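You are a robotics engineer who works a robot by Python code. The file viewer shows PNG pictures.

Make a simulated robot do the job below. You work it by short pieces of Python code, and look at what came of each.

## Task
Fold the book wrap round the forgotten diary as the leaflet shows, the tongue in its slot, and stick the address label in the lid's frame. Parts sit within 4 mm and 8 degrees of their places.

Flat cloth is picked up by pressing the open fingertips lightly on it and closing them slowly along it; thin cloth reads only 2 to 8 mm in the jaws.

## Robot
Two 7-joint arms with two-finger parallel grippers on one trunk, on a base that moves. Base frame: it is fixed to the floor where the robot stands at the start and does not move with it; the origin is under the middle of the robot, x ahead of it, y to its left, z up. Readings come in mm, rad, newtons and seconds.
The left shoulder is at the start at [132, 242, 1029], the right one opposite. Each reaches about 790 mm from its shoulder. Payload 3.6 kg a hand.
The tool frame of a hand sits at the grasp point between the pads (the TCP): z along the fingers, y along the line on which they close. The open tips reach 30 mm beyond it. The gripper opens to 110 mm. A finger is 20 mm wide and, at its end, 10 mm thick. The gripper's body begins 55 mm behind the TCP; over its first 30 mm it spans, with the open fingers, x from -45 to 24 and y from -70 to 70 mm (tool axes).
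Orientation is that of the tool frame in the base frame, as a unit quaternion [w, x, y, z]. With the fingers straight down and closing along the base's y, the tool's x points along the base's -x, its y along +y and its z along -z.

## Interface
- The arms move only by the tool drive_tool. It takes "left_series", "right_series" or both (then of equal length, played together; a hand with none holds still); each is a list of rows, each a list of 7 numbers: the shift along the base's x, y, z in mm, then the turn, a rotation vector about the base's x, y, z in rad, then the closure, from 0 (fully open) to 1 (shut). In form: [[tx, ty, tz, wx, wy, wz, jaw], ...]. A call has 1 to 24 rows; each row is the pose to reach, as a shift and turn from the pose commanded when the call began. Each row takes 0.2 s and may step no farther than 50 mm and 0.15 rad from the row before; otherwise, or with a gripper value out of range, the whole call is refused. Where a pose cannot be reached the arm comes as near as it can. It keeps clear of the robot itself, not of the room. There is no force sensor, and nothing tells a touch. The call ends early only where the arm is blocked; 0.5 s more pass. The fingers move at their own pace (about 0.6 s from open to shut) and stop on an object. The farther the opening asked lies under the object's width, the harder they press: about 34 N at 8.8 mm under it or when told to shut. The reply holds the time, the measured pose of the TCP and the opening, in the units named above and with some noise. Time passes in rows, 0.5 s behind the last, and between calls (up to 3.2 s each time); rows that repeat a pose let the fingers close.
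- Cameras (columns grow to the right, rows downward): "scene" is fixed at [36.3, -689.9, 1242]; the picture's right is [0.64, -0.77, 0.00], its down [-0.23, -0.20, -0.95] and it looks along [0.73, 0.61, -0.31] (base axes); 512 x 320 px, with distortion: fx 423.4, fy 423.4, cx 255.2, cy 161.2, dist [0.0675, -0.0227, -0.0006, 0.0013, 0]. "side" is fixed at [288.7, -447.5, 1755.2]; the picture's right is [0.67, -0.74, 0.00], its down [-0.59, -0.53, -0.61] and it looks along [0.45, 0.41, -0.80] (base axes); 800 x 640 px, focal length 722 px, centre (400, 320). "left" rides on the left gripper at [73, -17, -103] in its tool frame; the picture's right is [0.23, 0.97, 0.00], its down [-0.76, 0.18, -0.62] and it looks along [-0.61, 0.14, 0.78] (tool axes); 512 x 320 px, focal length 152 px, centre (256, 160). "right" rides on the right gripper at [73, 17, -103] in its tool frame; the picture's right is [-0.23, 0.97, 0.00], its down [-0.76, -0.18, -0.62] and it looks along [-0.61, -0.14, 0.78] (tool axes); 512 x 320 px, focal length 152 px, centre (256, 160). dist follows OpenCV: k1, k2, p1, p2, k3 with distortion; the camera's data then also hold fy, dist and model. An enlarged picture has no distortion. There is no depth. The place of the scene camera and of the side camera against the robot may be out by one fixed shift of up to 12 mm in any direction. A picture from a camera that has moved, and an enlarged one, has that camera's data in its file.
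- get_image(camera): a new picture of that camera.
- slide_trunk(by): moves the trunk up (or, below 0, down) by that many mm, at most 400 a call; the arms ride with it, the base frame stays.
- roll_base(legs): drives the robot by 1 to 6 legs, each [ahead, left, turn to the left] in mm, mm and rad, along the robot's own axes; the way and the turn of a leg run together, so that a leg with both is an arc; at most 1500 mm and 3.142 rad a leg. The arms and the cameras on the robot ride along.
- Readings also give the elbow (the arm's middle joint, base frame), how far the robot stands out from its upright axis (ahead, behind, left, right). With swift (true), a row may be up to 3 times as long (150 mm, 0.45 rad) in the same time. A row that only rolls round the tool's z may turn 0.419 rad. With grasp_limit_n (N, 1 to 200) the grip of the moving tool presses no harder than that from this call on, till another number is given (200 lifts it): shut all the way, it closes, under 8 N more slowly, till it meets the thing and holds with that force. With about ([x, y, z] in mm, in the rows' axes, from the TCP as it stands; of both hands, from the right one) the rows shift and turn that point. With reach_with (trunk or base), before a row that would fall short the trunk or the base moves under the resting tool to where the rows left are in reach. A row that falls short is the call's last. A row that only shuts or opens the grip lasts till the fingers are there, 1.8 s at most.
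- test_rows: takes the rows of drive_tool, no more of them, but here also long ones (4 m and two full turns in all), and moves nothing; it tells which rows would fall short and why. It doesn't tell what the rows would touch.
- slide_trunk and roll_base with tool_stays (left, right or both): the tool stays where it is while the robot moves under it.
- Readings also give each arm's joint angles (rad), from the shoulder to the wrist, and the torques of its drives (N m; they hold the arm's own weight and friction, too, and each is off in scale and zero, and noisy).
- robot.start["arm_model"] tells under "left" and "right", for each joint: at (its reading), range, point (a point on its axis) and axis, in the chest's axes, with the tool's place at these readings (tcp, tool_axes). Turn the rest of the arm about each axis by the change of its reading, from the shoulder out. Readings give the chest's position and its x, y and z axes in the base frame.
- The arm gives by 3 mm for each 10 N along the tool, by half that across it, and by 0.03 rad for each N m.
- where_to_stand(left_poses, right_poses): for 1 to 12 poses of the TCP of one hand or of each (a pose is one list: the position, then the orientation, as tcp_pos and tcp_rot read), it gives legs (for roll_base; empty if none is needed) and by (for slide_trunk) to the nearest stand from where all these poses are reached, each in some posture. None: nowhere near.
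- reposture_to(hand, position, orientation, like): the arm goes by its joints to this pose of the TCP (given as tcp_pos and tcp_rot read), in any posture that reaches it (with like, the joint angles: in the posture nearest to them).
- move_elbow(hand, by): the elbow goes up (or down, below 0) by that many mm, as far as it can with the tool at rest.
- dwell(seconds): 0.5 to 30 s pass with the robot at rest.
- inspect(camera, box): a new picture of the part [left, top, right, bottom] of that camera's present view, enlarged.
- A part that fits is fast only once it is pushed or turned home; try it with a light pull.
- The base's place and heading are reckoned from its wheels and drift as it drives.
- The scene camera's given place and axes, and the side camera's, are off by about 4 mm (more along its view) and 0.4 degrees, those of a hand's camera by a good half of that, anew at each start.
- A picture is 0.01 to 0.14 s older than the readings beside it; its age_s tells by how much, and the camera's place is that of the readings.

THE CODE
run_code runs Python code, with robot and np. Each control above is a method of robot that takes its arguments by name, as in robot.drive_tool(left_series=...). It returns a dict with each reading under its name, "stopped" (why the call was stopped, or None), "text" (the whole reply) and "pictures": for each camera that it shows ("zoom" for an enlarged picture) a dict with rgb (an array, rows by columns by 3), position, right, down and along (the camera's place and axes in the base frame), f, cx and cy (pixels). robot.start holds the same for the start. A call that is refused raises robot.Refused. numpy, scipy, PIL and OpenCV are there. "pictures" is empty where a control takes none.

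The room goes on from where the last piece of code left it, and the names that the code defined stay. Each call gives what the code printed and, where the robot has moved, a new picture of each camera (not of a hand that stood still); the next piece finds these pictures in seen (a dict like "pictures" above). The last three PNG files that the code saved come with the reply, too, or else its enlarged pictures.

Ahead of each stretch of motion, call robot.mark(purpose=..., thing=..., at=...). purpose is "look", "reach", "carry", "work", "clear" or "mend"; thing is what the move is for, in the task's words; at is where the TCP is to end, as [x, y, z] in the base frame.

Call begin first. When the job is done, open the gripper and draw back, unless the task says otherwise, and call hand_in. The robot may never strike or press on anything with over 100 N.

Request:
begin()

```text
The code runs in /workdir/runs/start0.
time: 0.0
left_tcp_pos: [411.9, 394.7, 1085.1]
left_tcp_rot: [0.0, 0.0, 1.0, -0.001]
left_grip_width: 109.9
left_joint angles: [2.211, -0.41, 1.084, 1.874, -0.141, 2.752, 0.283]
left_joint torques: [13.48, -0.62, -6.28, -2.48, -0.09, 0.0, 0.03]
left_elbow: [407.9, 140.3, 1133.2]
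right_tcp_pos: [347.8, -16.9, 1084.6]
right_tcp_rot: [-0.002, 0.0, 1.0, 0.0]
right_grip_width: 110.0
right_joint angles: [2.522, 0.274, -1.34, 1.902, -1.581, 2.114, -2.114]
right_joint torques: [9.64, 1.38, 6.2, -4.93, -0.08, -0.16, 0.12]
right_elbow: [375.8, -301.6, 1216.5]
trunk travel left (down, up): [-148.0, 615.0]
robot x, y, heading: [1.0, -1.2, -0.003]
stands out: [487.0, 286.0, 464.0, 357.0]
chest position: [114.0, 1.2, 1035.3]
chest axes: [[0.949, 0.0, -0.3153], [0.0, 1.0, -0.0001], [0.3153, 0.0, 0.949]]
at 0 s; pictures: scene, right, left, side
```

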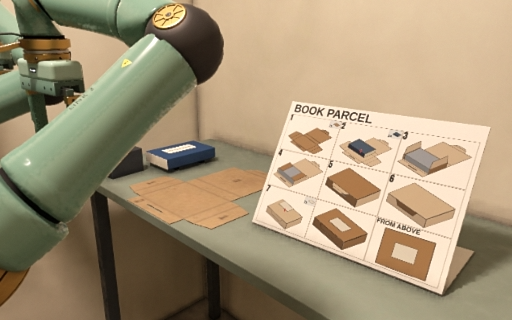

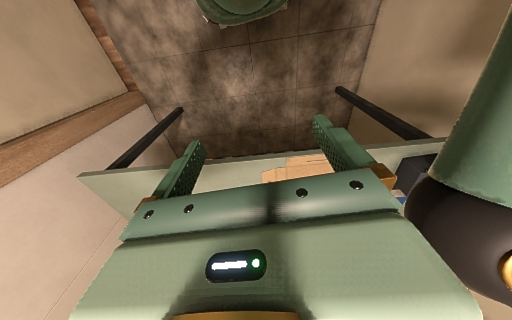

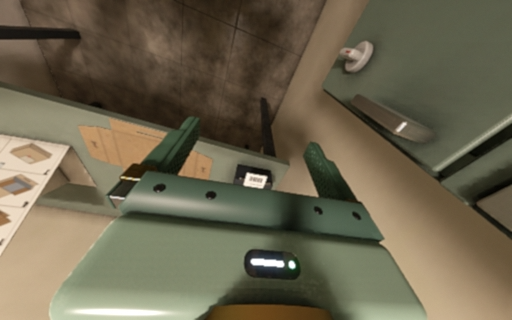

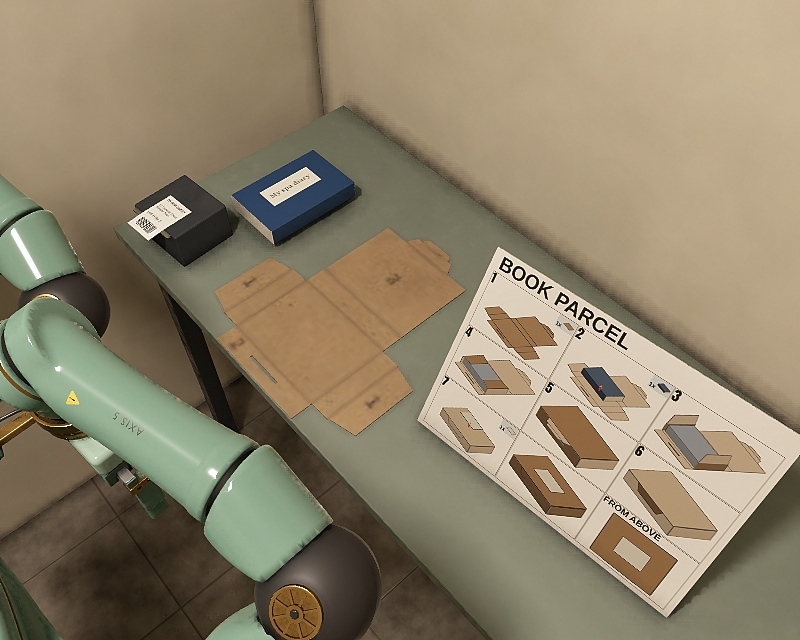

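```python
from PIL import Image
import cv2, json
def save(p,name,scale=1):
    im=Image.fromarray(p['rgb'].astype(np.uint8))
    if scale!=1: im=im.resize((int(im.width*scale),int(im.height*scale)),Image.LANCZOS)
    im.save(name)
r=robot.inspect(camera='scene',box=[250,90,500,300]); save(r['pictures']['zoom'],'a.png'); print({k:(v.shape if k=='rgb' else v) for k,v in r['pictures']['zoom'].items()})
r=robot.inspect(camera='side',box=[410,240,800,620]); save(r['pictures']['zoom'],'b.png')
r=robot.inspect(camera='side',box=[200,210,480,450]); save(r['pictures']['zoom'],'c.png');print({k:(v.shape if k=='rgb' else v) for k,v in r['pictures']['zoom'].items()})
print(robot.start.keys()); print(robot.start['arm_model'])
```

```text
{'position': array([  36.3, -689.9, 1242. ]), 'right': array([ 0.6433, -0.7656,  0.    ]), 'down': array([-0.2346, -0.1971, -0.9519]), 'along': array([ 0.7288,  0.6123, -0.3064]), 'f': 648.3, 'cx': 119.3, 'cy': 108.7, 'age_s': 0.029, 'rgb': (320, 512, 3)}
{'position': array([ 288.7, -447.5, 1755.2]), 'right': array([ 0.6709, -0.7415,  0.    ]), 'down': array([-0.5895, -0.5334, -0.6066]), 'along': array([ 0.4499,  0.407 , -0.795 ]), 'f': 1924.6, 'cx': 560.0, 'cy': 293.3, 'age_s': 0.021, 'rgb': (640, 800, 3)}
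dict_keys(['stopped', 'text', 'time', 'left_tcp_pos', 'left_tcp_rot', 'left_grip_width', 'left_joint angles', 'left_joint torques', 'left_elbow', 'right_tcp_pos', 'right_tcp_rot', 'right_grip_width', 'right_joint angles', 'right_joint torques', 'right_elbow', 'trunk travel left (down, up)', 'robot x, y, heading', 'stands out', 'chest position', 'chest axes', 'pictures', 'arm_model'])
{'left': {'at': [2.21151, -0.40998, 1.08315, 1.87483, -0.14067, 2.75273, 0.28292], 'range': [[-1.15192, 2.96706], [-0.40143, 2.56563], [-2.56563, 2.56563], [0.03491, 2.51327], [-2.86234, 2.86234], [-2.86234, 2.86234], [-3.00197, 3.00197]], 'point': [[19.2, 173.6, 0.1], [19.2, 241.7, 0.1], [88.0, 204.4, 51.5], [248.6, 140.9, 188.4], [248.9, 219.2, 245.2], [206.1, 393.9, 322.6], [223.5, 393.9, 270.4]], 'axis': [[0.0, -1.0, 0.0], [-0.5984, 0.0, 0.8012], [-0.7349, 0.3985, -0.5488], [-0.6782, -0.4298, 0.5961], [0.2184, -0.8924, -0.395], [-0.387, -0.8316, 0.3984], [-0.3155, 0.0, 0.9489]], 'slides': [False, False, False, False, False, False, False], 'tcp': [266.1, 393.9, 142.3], 'tool_axes': [[-0.9489, -0.0001, -0.3155], [-0.0001, 1.0, 0.0], [0.3155, 0.0, -0.9489]]}, 'right': {'at': [2.522, 0.27437, -1.33971, 1.90276, -1.58179, 2.11307, -2.11359], 'range': [[-1.15192, 2.96706], [-0.40143, 2.56563], [-2.56563, 2.56563], [0.03491, 2.51327], [-2.86234, 2.86234], [-2.86234, 2.86234], [-3.00197, 3.00197]], 'point': [[19.2, -173.7, 0.1], [19.2, -241.8, 0.1], [71.5, -267.1, 73.5], [192.5, -299.0, 254.9], [187.9, -207.8, 286.5], [146.0, -17.0, 300.9], [163.3, -17.0, 248.7]], 'axis': [[0.0, -1.0, 0.0], [0.8146, 0.0, -0.5801], [0.5584, -0.271, 0.7841], [-0.8289, -0.2204, 0.5142], [-0.2136, 0.9742, 0.0732], [-0.5466, 0.4468, -0.7082], [0.3148, 0.0, -0.9492]], 'slides': [False, False, False, False, False, False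, False], 'tcp': [205.8, -17.0, 120.5], 'tool_axes': [[-0.9492, -0.0006, -0.3148], [-0.0006, 1.0, -0.0002], [0.3148, 0.0, -0.9492]]}}
at 0 s; pictures: a.png, b.png, c.png
```

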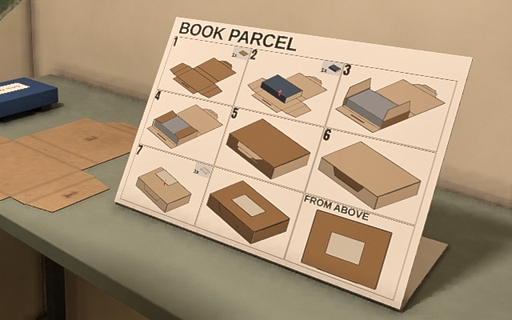

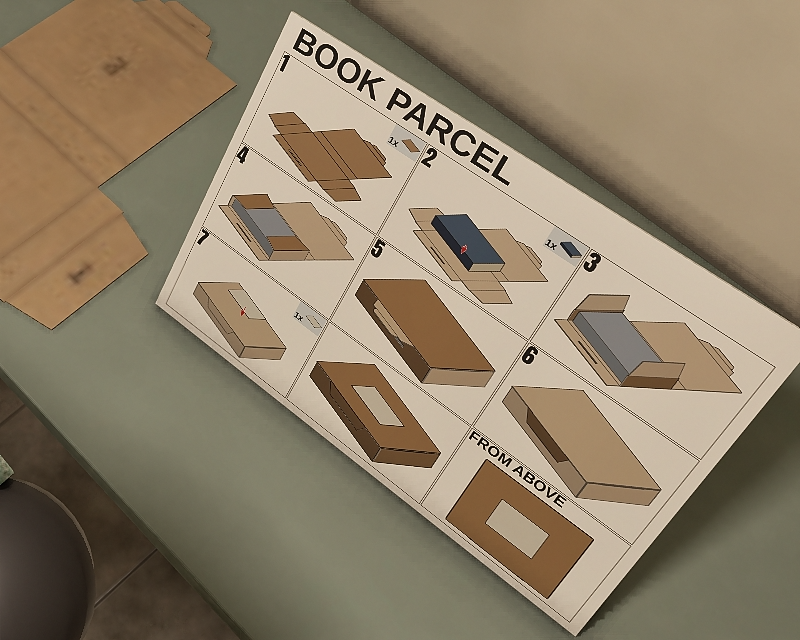

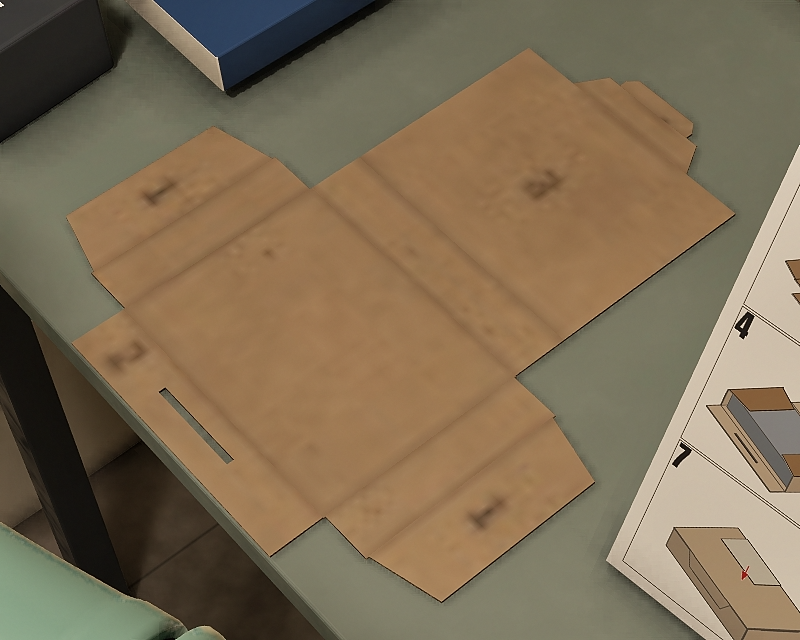

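```python
def z(cam,box,name):
    r=robot.inspect(camera=cam,box=box); p=r['pictures']['zoom']; save(p,name); return p
z('side',[640,400,790,500],'a.png')
z('side',[435,335,565,435],'b.png')
z('side',[510,385,640,490],'c.png')
```

```text
at 0 s; pictures: a.png, b.png, c.png
```

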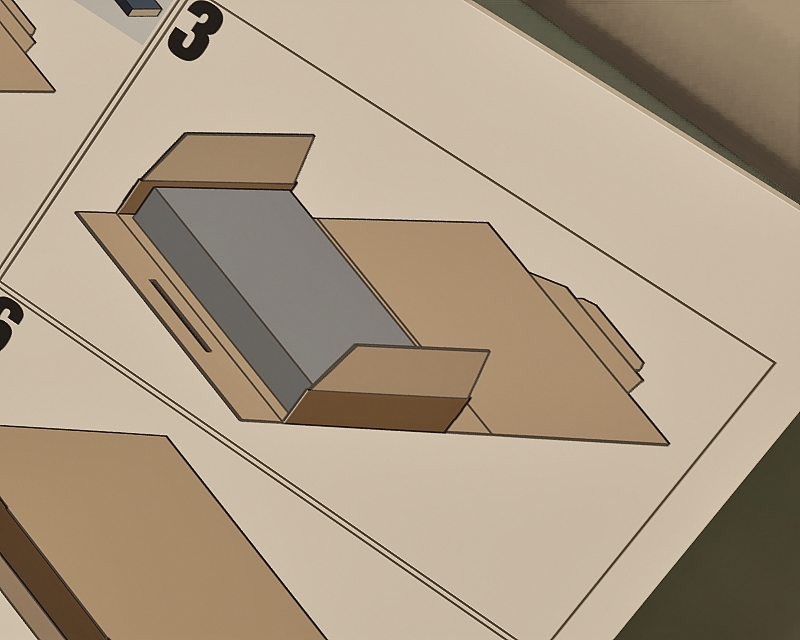

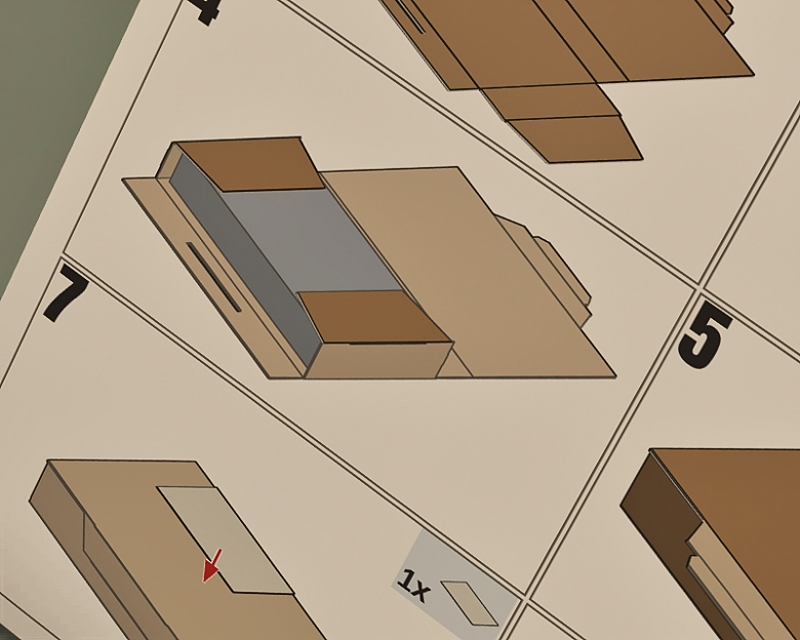

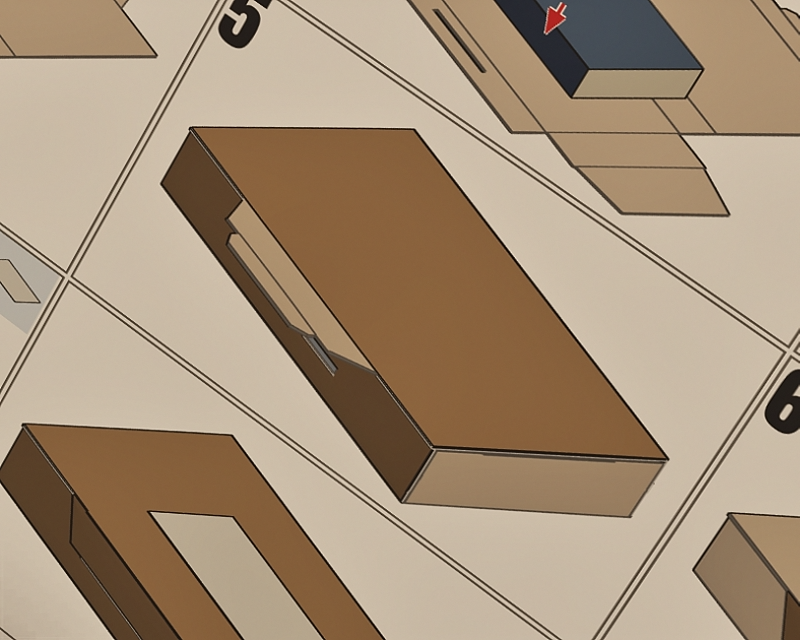

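```python
z('side',[605,455,735,555],'a.png')
z('side',[485,440,605,530],'b.png')
z('side',[420,385,530,470],'c.png')
```

```text
at 0 s; pictures: a.png, b.png, c.png
```

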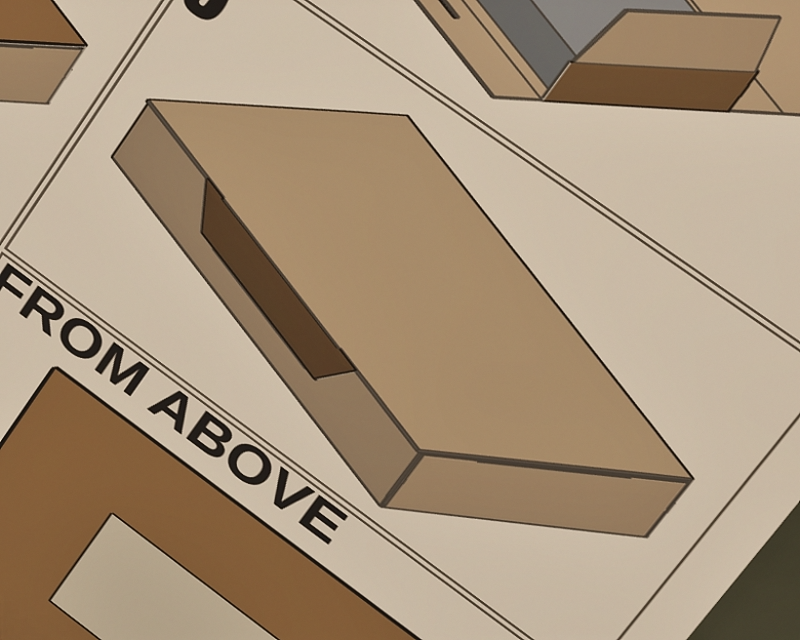

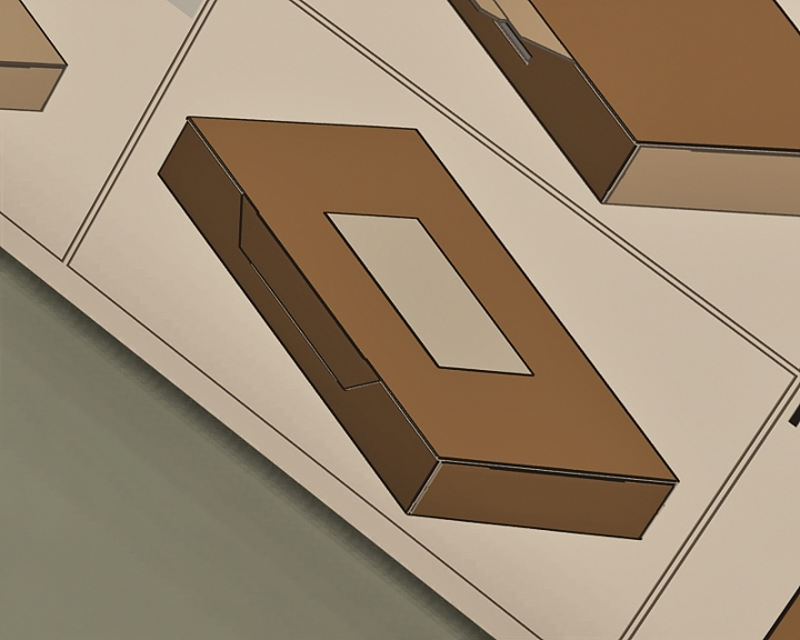

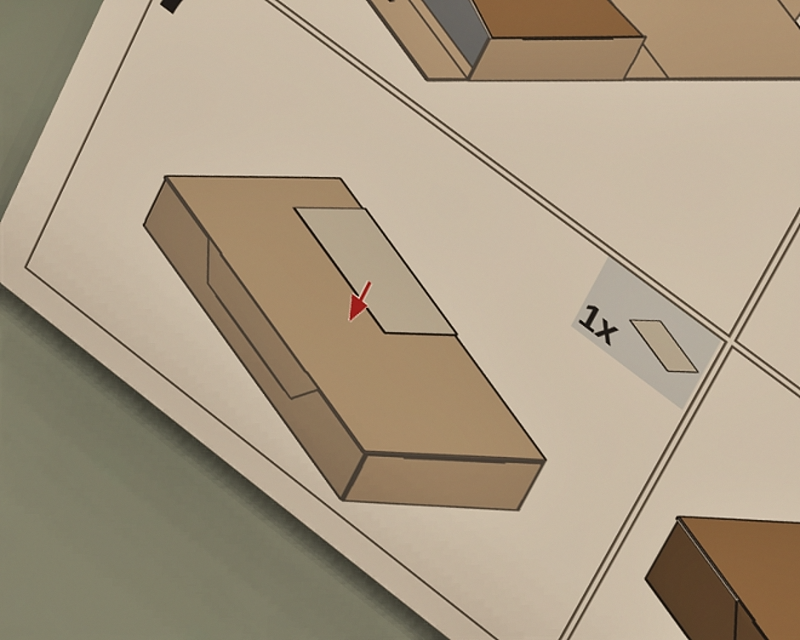

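```python
P={}
P['s1']=z('side',[110,150,250,270],'a.png')
P['s2']=z('side',[225,135,370,255],'b.png')
P['c1']=z('scene',[95,130,275,240],'c.png')
```

```text
at 0 s; pictures: a.png, b.png, c.png
```

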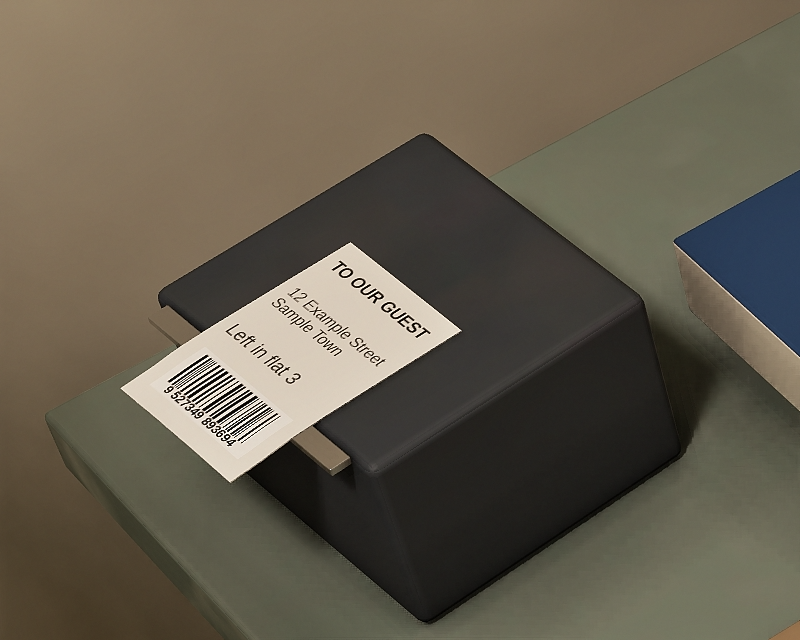

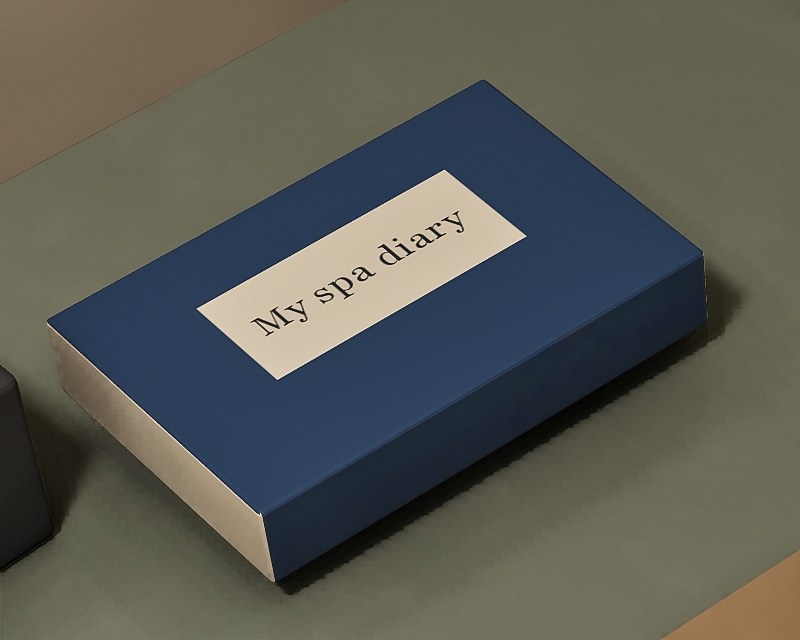

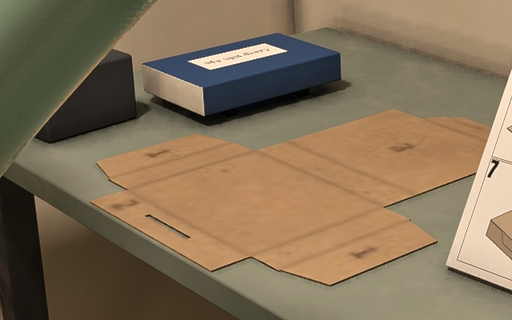

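```python
P['c2']=z('scene',[135,130,225,186],'a.png')
P['c3']=z('scene',[120,175,205,228],'b.png')
P['c4']=z('scene',[180,165,275,235],'c.png')
for k in ['a','b','c']:
    im=Image.open(k+'.png'); im.resize((1024,640),Image.LANCZOS).save(k+'.png')
```

```text
at 0 s; pictures: a.png, b.png, c.png
```

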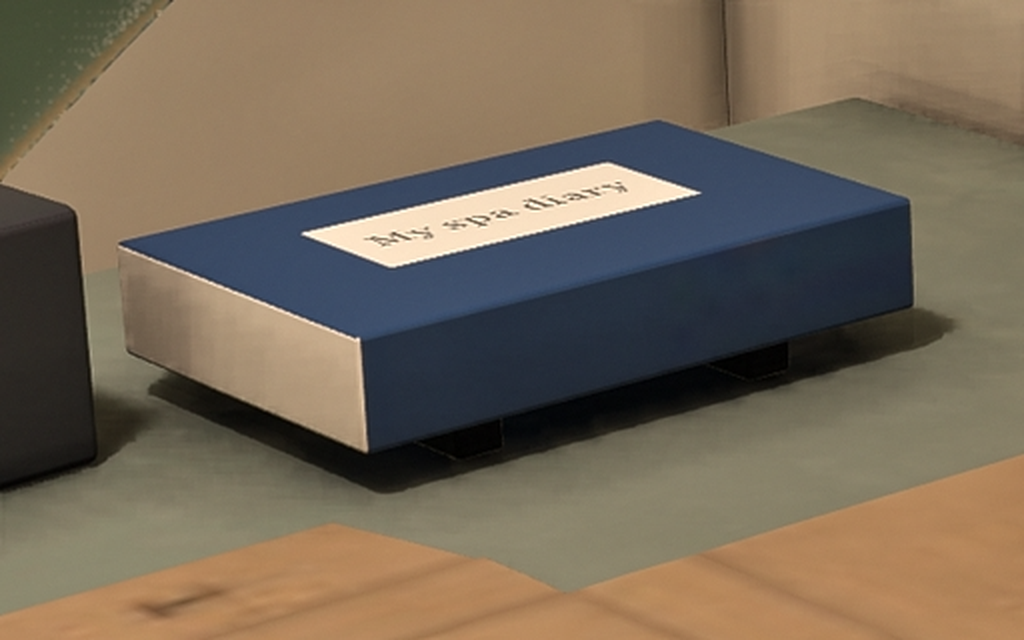

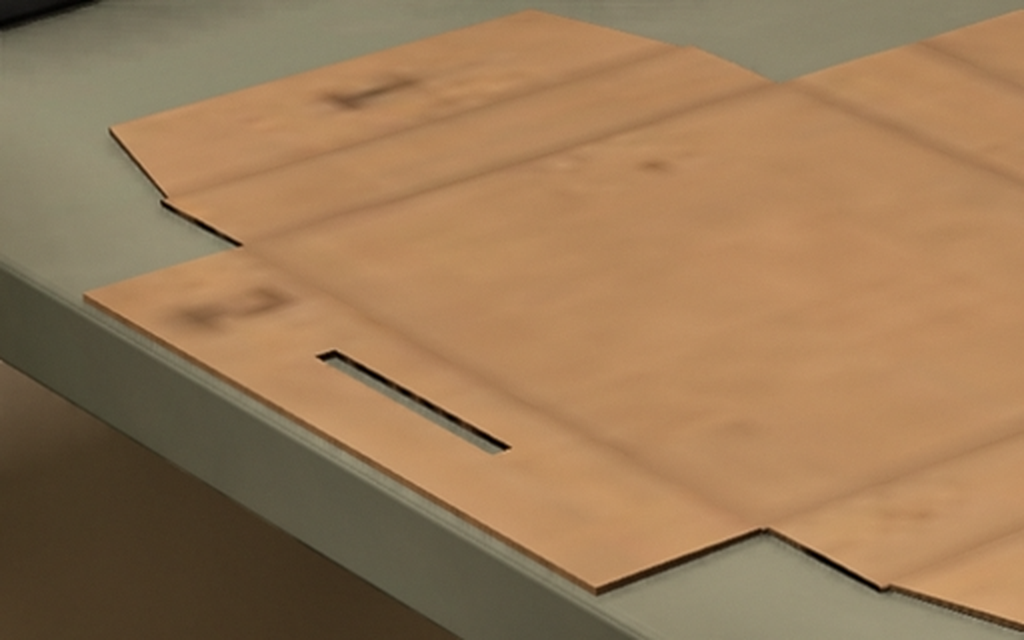

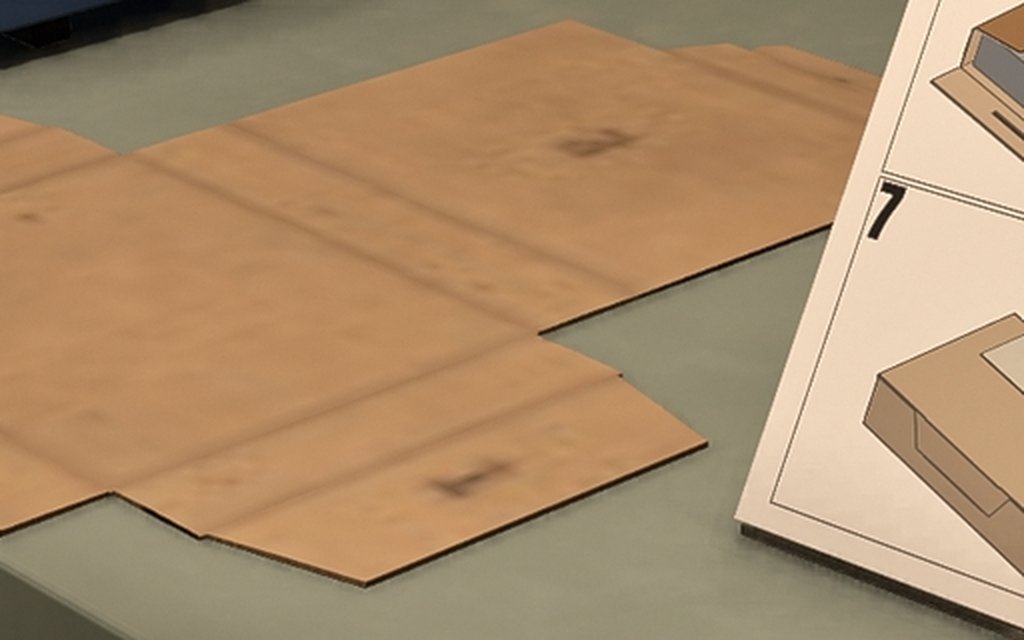

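```python
np.set_printoptions(precision=1,suppress=True,linewidth=160)
def ray(p,u,v):
    d=np.array(p['along'])+np.array(p['right'])*(u-p['cx'])/p['f']+np.array(p['down'])*(v-p['cy'])/p['f']
    return np.array(p['position'],float),d/np.linalg.norm(d)
def tri(*rs):
    A=np.zeros((3,3));b=np.zeros(3)
    for o,d in rs:
        M=np.eye(3)-np.outer(d,d);A+=M;b+=M@o
    x=np.linalg.solve(A,b)
    return x,[np.linalg.norm(np.cross(x-o,d)) for o,d in rs]
def onz(p,u,v,zz):
    o,d=ray(p,u,v);return o+d*(zz-o[2])/d[2]
def proj(p,X):
    X=np.array(X,float)-p['position'];w=X@p['along']
    return np.array([p['cx']+p['f']*(X@p['right'])/w,p['cy']+p['f']*(X@p['down'])/w]).T
P['w']=robot.inspect(camera='side',box=[200,210,480,450])['pictures']['zoom']
pairs={'Lflap_front':((66,217),'c3',(110,129)),'Lflap_back':((215,127),'c3',(533,10)),'base_FL':((124,307),'c3',(243,244)),'base_BL':((310,189),'c3',(778,81)),
'front_L':((72,343),'c3',(84,294)),'front_R':((271,556),'c3',(597,590)),'base_FR':((325,517),'c3',(765,527)),'base_BR':((515,376),'c4',(538,332)),
'Rflap_front':((442,601),'c4',(366,582)),'Rflap_back':((594,482),'c4',(708,442)),'lid_L':((529,48),'c4',(570,19))}
for k,(a,c,b) in pairs.items():
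    x,e=tri(ray(P['w'],*a),ray(P[c],b[0]/2,b[1]/2));print(k,x,np.array(e))
pairs={'d_nl':((48,321),(119,244)),'d_nr':((262,514),(360,339)),'d_fr':((704,252),(909,198)),'d_fl':((485,79),(660,120)),'d_nr_b':((276,581),(369,453)),'d_fr_b':((707,319),(913,305)),
'l1':((197,308),(301,233)),'l2':((277,380),(391,267)),'l3':((526,237),(701,192)),'l4':((445,170),(610,163))}
for k,(a,b) in pairs.items():
    x,e=tri(ray(P['s2'],*a),ray(P['c2'],b[0]/2,b[1]/2));print(k,x,np.array(e))
```

```text
Lflap_front [662.5 308.3 808.4] [5.4 5.4]
Lflap_back [777.1 295.4 809.3] [5. 5.]
base_FL [640.7 225.6 808.1] [5.3 5.3]
base_BL [781.9 209.1 809.8] [5.1 5.1]
front_L [601.7 228.  808.1] [5.2 5.2]
front_R [582.2  30.4 807.5] [4.6 4.6]
base_FR [619.7  25.7 808.3] [4.7 4.7]
base_BR [763.4  11.2 809.1] [5.2 5.2]
Rflap_front [626. -61. 808.] [4.7 4.7]
Rflap_back [739.5 -72.9 808.7] [5. 5.]
lid_L [969.4 189.8 810.2] [5.3 5.3]
d_nl [808.6 426.6 854.1] [5.4 5.4]
d_nr [796.7 305.  853.7] [5.3 5.3]
d_fr [980.9 284.6 855.7] [5. 5.]
d_fl [994.2 406.7 855.3] [5.4 5.4]
d_nr_b [797.2 305.3 821.5] [5.4 5.4]
d_fr_b [982.5 286.4 822.5] [5.4 5.4]
l1 [846.1 392.9 855.2] [5.4 5.4]
l2 [840.7 346.4 855.4] [5.4 5.4]
l3 [945.1 334.7 856.2] [5.5 5.5]
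l4 [951.  381.3 855.4] [5.7 5.7]
at 0 s; pictures: 017_zoom.png
```

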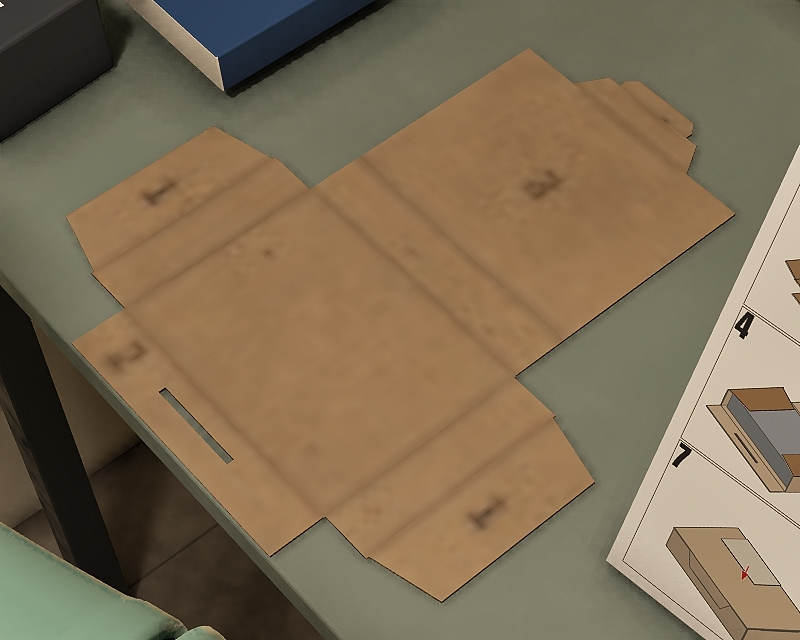

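```python
P['t']=z('side',[385,220,475,292],'a.png')
P['f']=z('side',[215,320,335,425],'b.png')
def rect(p,c,ang,zz,W,H,s):
    # picture with rows = -a (a: wrap's own x), cols = -b
    ca,sa=np.cos(ang),np.sin(ang)
    rr,cc=np.mgrid[0:int(H*s),0:int(W*s)]
    a=H/2-rr/s; b=W/2-cc/s
    X=np.stack([c[0]+a*ca-b*sa,c[1]+a*sa+b*ca,np.full(a.shape,zz)],-1).reshape(-1,3)
    uv=proj(p,X).reshape(a.shape+(2,)).astype(np.float32)
    return cv2.remap(p['rgb'].astype(np.uint8),uv[...,0],uv[...,1],cv2.INTER_CUBIC)
pts={'Lf_f':(66,217),'Lf_b':(215,127),'FL':(124,307),'BL':(310,189),'fL':(72,343),'fR':(271,556),'FR':(325,517),'BR':(515,376),'Rf_f':(442,601),'Rf_b':(594,482),'lidL':(529,48),'lidR':(735,214),
'sl1':(159,393),'sl2':(166,388),'sl3':(234,460),'sl4':(227,464),'wL':(91,274),'wLb':(275,158),'wR':(366,558),'wRb':(556,417),'bwL':(362,156),'bwR':(565,338)}
Q={k:onz(P['w'],*v,808.6) for k,v in pts.items()}
c0=(Q['FL']+Q['BL']+Q['FR']+Q['BR'])/4
d=(Q['lidL']+Q['lidR']-Q['fL']-Q['fR']); ang=np.arctan2(d[1],d[0]); print(c0,np.degrees(ang))
Rw=np.array([[np.cos(ang),-np.sin(ang),0],[np.sin(ang),np.cos(ang),0],[0,0,1]])
for k,v in Q.items(): print(k,Rw.T@(v-c0))
im=rect(P['w'],c0+Rw@[100,0,0],ang,808.6,440,460,2)
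Image.fromarray(im).save('c.png')
```

```text
[697.9 121.7 808.6] -5.610527676368112
Lf_f [-58.  185.4   0. ]
Lf_b [ 58.1 184.4   0. ]
FL [-71.6 100.8   0. ]
BL [71.6 99.4  0. ]
fL [-110.6   99.2    0. ]
fR [-110.3 -100.     0. ]
FR [ -72.3 -100.4    0. ]
BR [ 72.3 -99.8   0. ]
Rf_f [ -57.6 -186.     0. ]
Rf_b [  56.7 -186.1    0. ]
lidL [260.6  99.    0. ]
lidR [259.7 -99.8   0. ]
sl1 [-92.7  33.4   0. ]
sl2 [-87.6  33.6   0. ]
sl3 [-87.7 -34.7   0. ]
sl4 [-92.4 -34.1   0. ]
wL [-72.1 136.    0. ]
wLb [ 71.  135.8   0. ]
wR [ -71.7 -136.7    0. ]
wRb [  70.7 -138.1   -0. ]
bwL [114.2  99.    0. ]
bwR [113.4 -99.1   0. ]
at 0 s; pictures: a.png, b.png, c.png
```

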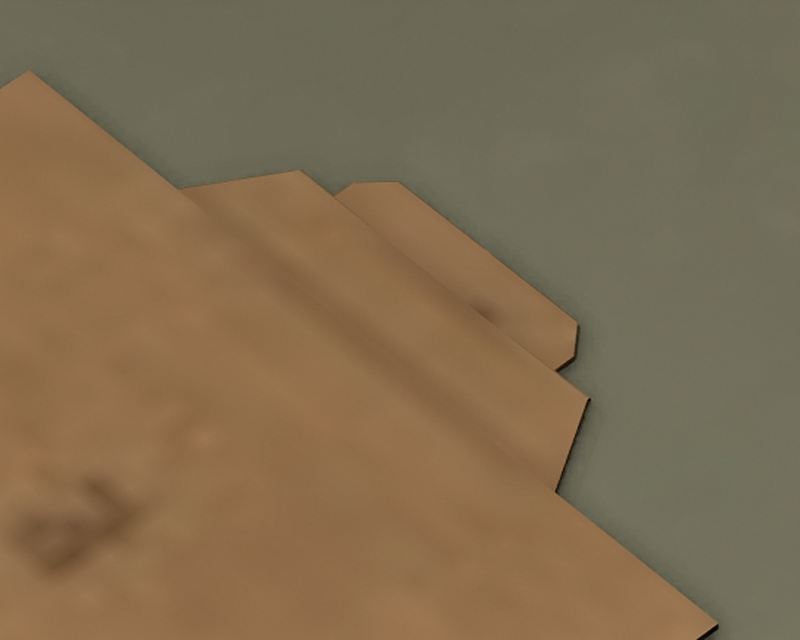

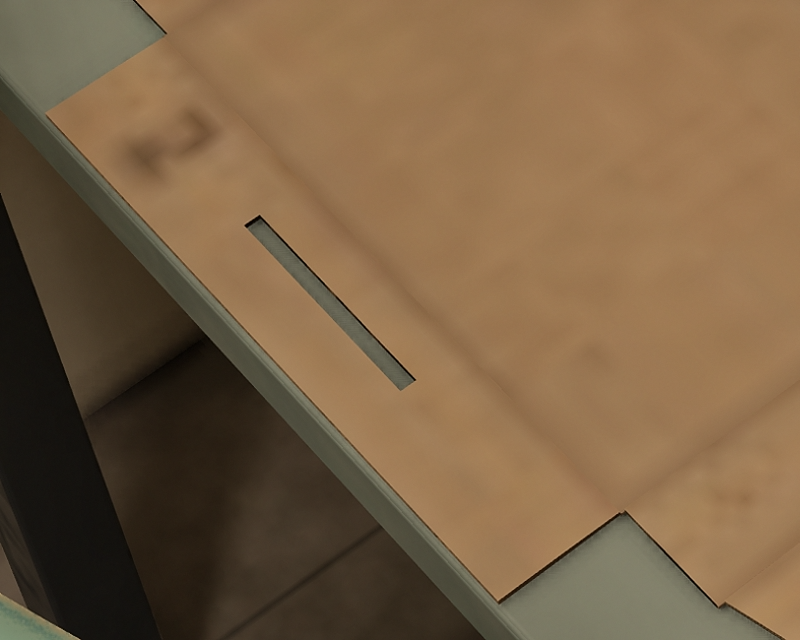

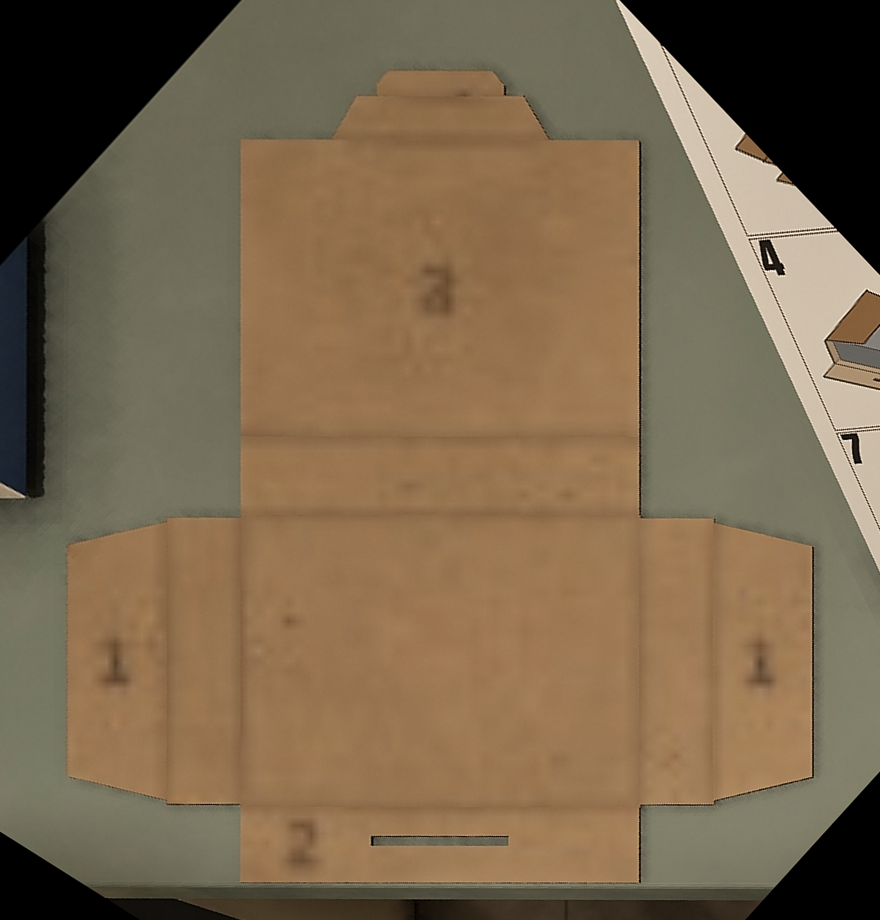

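```python
P['fr']=z('right',[130,110,410,220],'a.png')
P['fs']=z('side',[50,400,200,530],'b.png')
P['fc']=z('scene',[0,20,130,150],'c.png')
for k in ['a','c']:
    im=Image.open(k+'.png'); im.resize((1024,640),Image.LANCZOS).save(k+'.png')
```

```text
at 0 s; pictures: b.png, a.png, c.png
```

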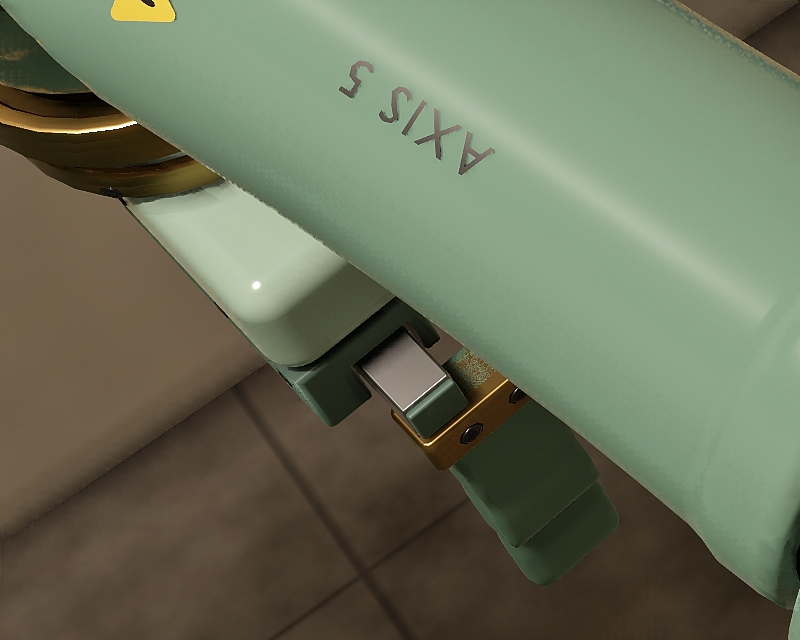

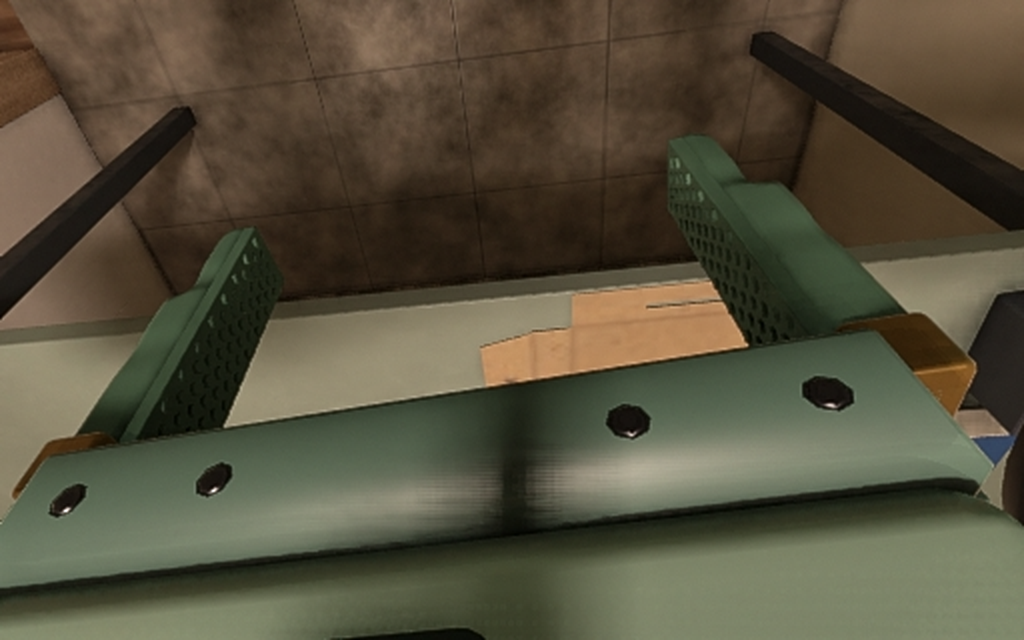

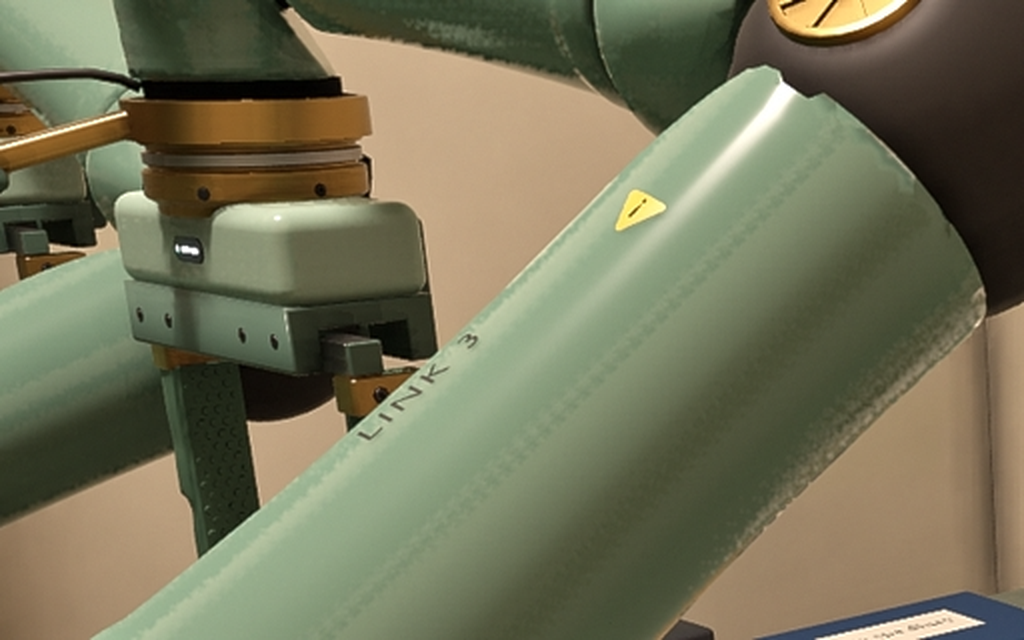

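```python
P['fr2']=z('right',[295,105,381,159],'a.png')
P['fr3']=z('right',[150,130,236,184],'b.png')
for k in ['a','b']:
    im=Image.open(k+'.png'); im.resize((1024,640),Image.LANCZOS).save(k+'.png')
S=robot.start['pictures']
print({k:v for k,v in S['right'].items() if k!='rgb'})
print({k:v for k,v in S['left'].items() if k!='rgb'})
zt=807
for n,uv in {'tab_FL':(116,230),'tab_BL':(344,106),'tab_F':(497,638),'tab_B':(590,275),'leaf_BL':(418,420),'leaf_BR':(668,616)}.items():
    print(n,onz(S['side'],*uv,zt))
def und(u,v):
    K=np.array([[423.4,0,255.2],[0,423.4,161.2],[0,0,1]]);D=np.array([0.0675,-0.0227,-0.0006,0.0013,0])
    return cv2.undistortPoints(np.array([[[u,v]]],float),K,D,P=K)[0,0]
print(S['scene'].keys())
for n,a,b in [('leafTL',(499,247),(292,101)),('leafBL',(418,420),(252,222)),('leafBR',(668,616),(442,294))]:
    print(n,tri(ray(S['side'],*a),ray(S['scene'],*und(*b))))
print('disp top',tri(ray(P['s1'],642,298),ray(P['c2'],74/2,208/2)))
print('disp bot',tri(ray(P['s1'],682,455),ray(P['c2'],97/2,458/2)))
```

```text
{'position': array([ 274.8,    1.9, 1187.4]), 'right': array([ 0.2,  1. , -0. ]), 'down': array([ 0.8, -0.2,  0.6]), 'along': array([ 0.6, -0.1, -0.8]), 'f': 152.3, 'cx': 256.0, 'cy': 160.0, 'age_s': 0.035}
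{'position': array([ 339.9,  377. , 1188.5]), 'right': array([-0.2,  1. , -0. ]), 'down': array([0.8, 0.2, 0.6]), 'along': array([ 0.6,  0.1, -0.8]), 'f': 152.3, 'cx': 256.0, 'cy': 160.0, 'age_s': 0.032}
tab_FL [630.6 561.3 807. ]
tab_BL [1171.4  512.4  807. ]
tab_F [ 538.9 -383.   807. ]
tab_B [1119.3 -140.6  807. ]
leaf_BL [ 703.9 -108.2  807. ]
leaf_BR [ 704.1 -526.6  807. ]
dict_keys(['position', 'right', 'down', 'along', 'f', 'cx', 'cy', 'fy', 'dist', 'model', 'age_s', 'rgb'])
leafTL (array([ 851.9, -114.3, 1070.5]), [np.float64(2.7032381561028176), np.float64(2.7032381561026253)])
leafBL (array([ 705. , -112.8,  811. ]), [np.float64(4.307161308975585), np.float64(4.307161308975484)])
leafBR (array([ 703.3, -529.5,  812.4]), [np.float64(3.5368319960821486), np.float64(3.5368319960822996)])
disp top (array([768.8, 388. , 880.6]), [np.float64(5.056869925723502), np.float64(5.056869925723356)])
disp bot (array([767.5, 386. , 810.1]), [np.float64(5.381825084174616), np.float64(5.381825084174821)])
at 0 s; pictures: a.png, b.png
```

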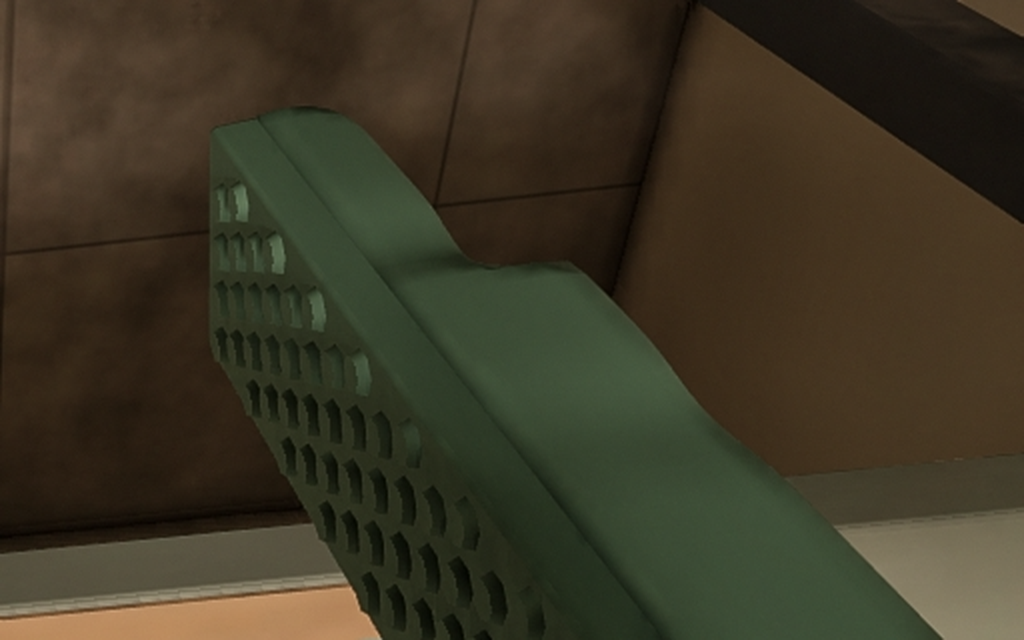

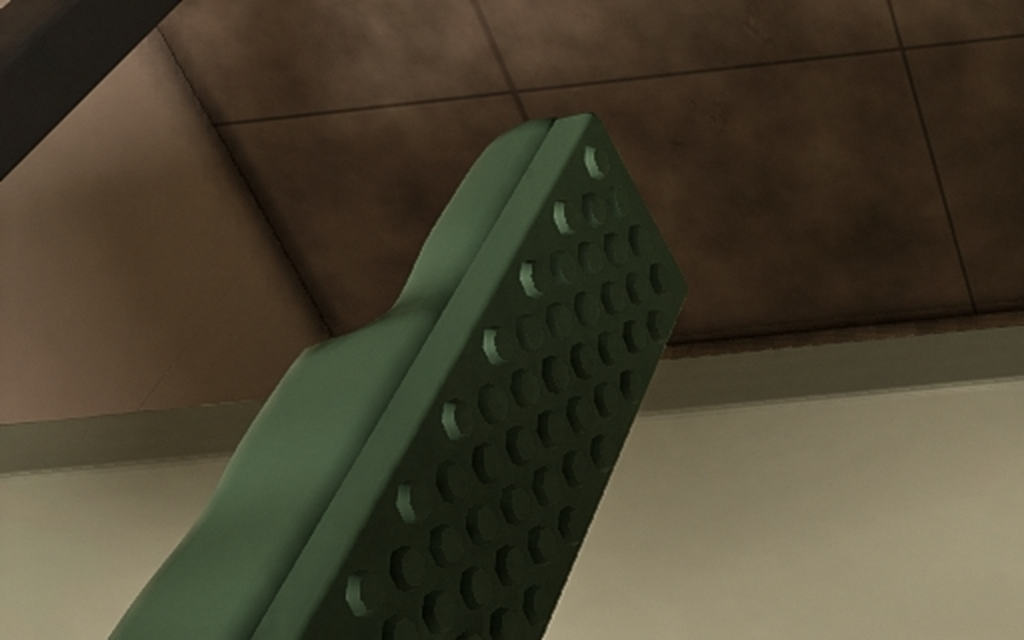

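```python
from scipy.spatial.transform import Rotation as Rot
P['L0']=z('left',[128,0,384,160],'a.png')
P['R0']=z('right',[128,0,384,160],'b.png')
for k in ['a','b']:
    im=Image.open(k+'.png'); im.resize((1024,640),Image.LANCZOS).save(k+'.png')
def q2R(q): return Rot.from_quat([q[1],q[2],q[3],q[0]]).as_matrix()
def R2q(R):
    q=Rot.from_matrix(R).as_quat(); return [float(q[3]),float(q[0]),float(q[1]),float(q[2])]
def Rz(a): return Rot.from_rotvec([0,0,np.radians(a)]).as_matrix()
def Rax(ax,a): ax=np.array(ax,float); return Rot.from_rotvec(ax/np.linalg.norm(ax)*np.radians(a)).as_matrix()
def down(az):
    # fingers down, tool x (camera side) toward azimuth az (deg)
    x=np.array([np.cos(np.radians(az)),np.sin(np.radians(az)),0]);zz=np.array([0,0,-1.]);return np.stack([x,np.cross(zz,x),zz],1)
def pose(p,R): return [float(v) for v in p]+R2q(R)
r=robot.where_to_stand(left_poses=[pose([792,367,858],down(174)),pose([708,225,845],down(84))],right_poses=[pose([998,344,858],down(-6)),pose([688,18,845],down(-96))])
print(r['text'])
r=robot.where_to_stand(left_poses=[pose([792,367,858],down(174)),pose([708,225,845],down(84))],right_poses=[pose([998,344,858],down(174)),pose([688,18,845],down(84))])
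print(r['text'])
```

```text
legs: [[375.0, 225.0, 0.0], [0.0, 0.0, 0.524]]
by: 200.0
legs: [[375.0, 225.0, 0.0], [0.0, 0.0, 0.524]]
by: 200.0
at 0 s; pictures: scene, side, a.png, b.png
```

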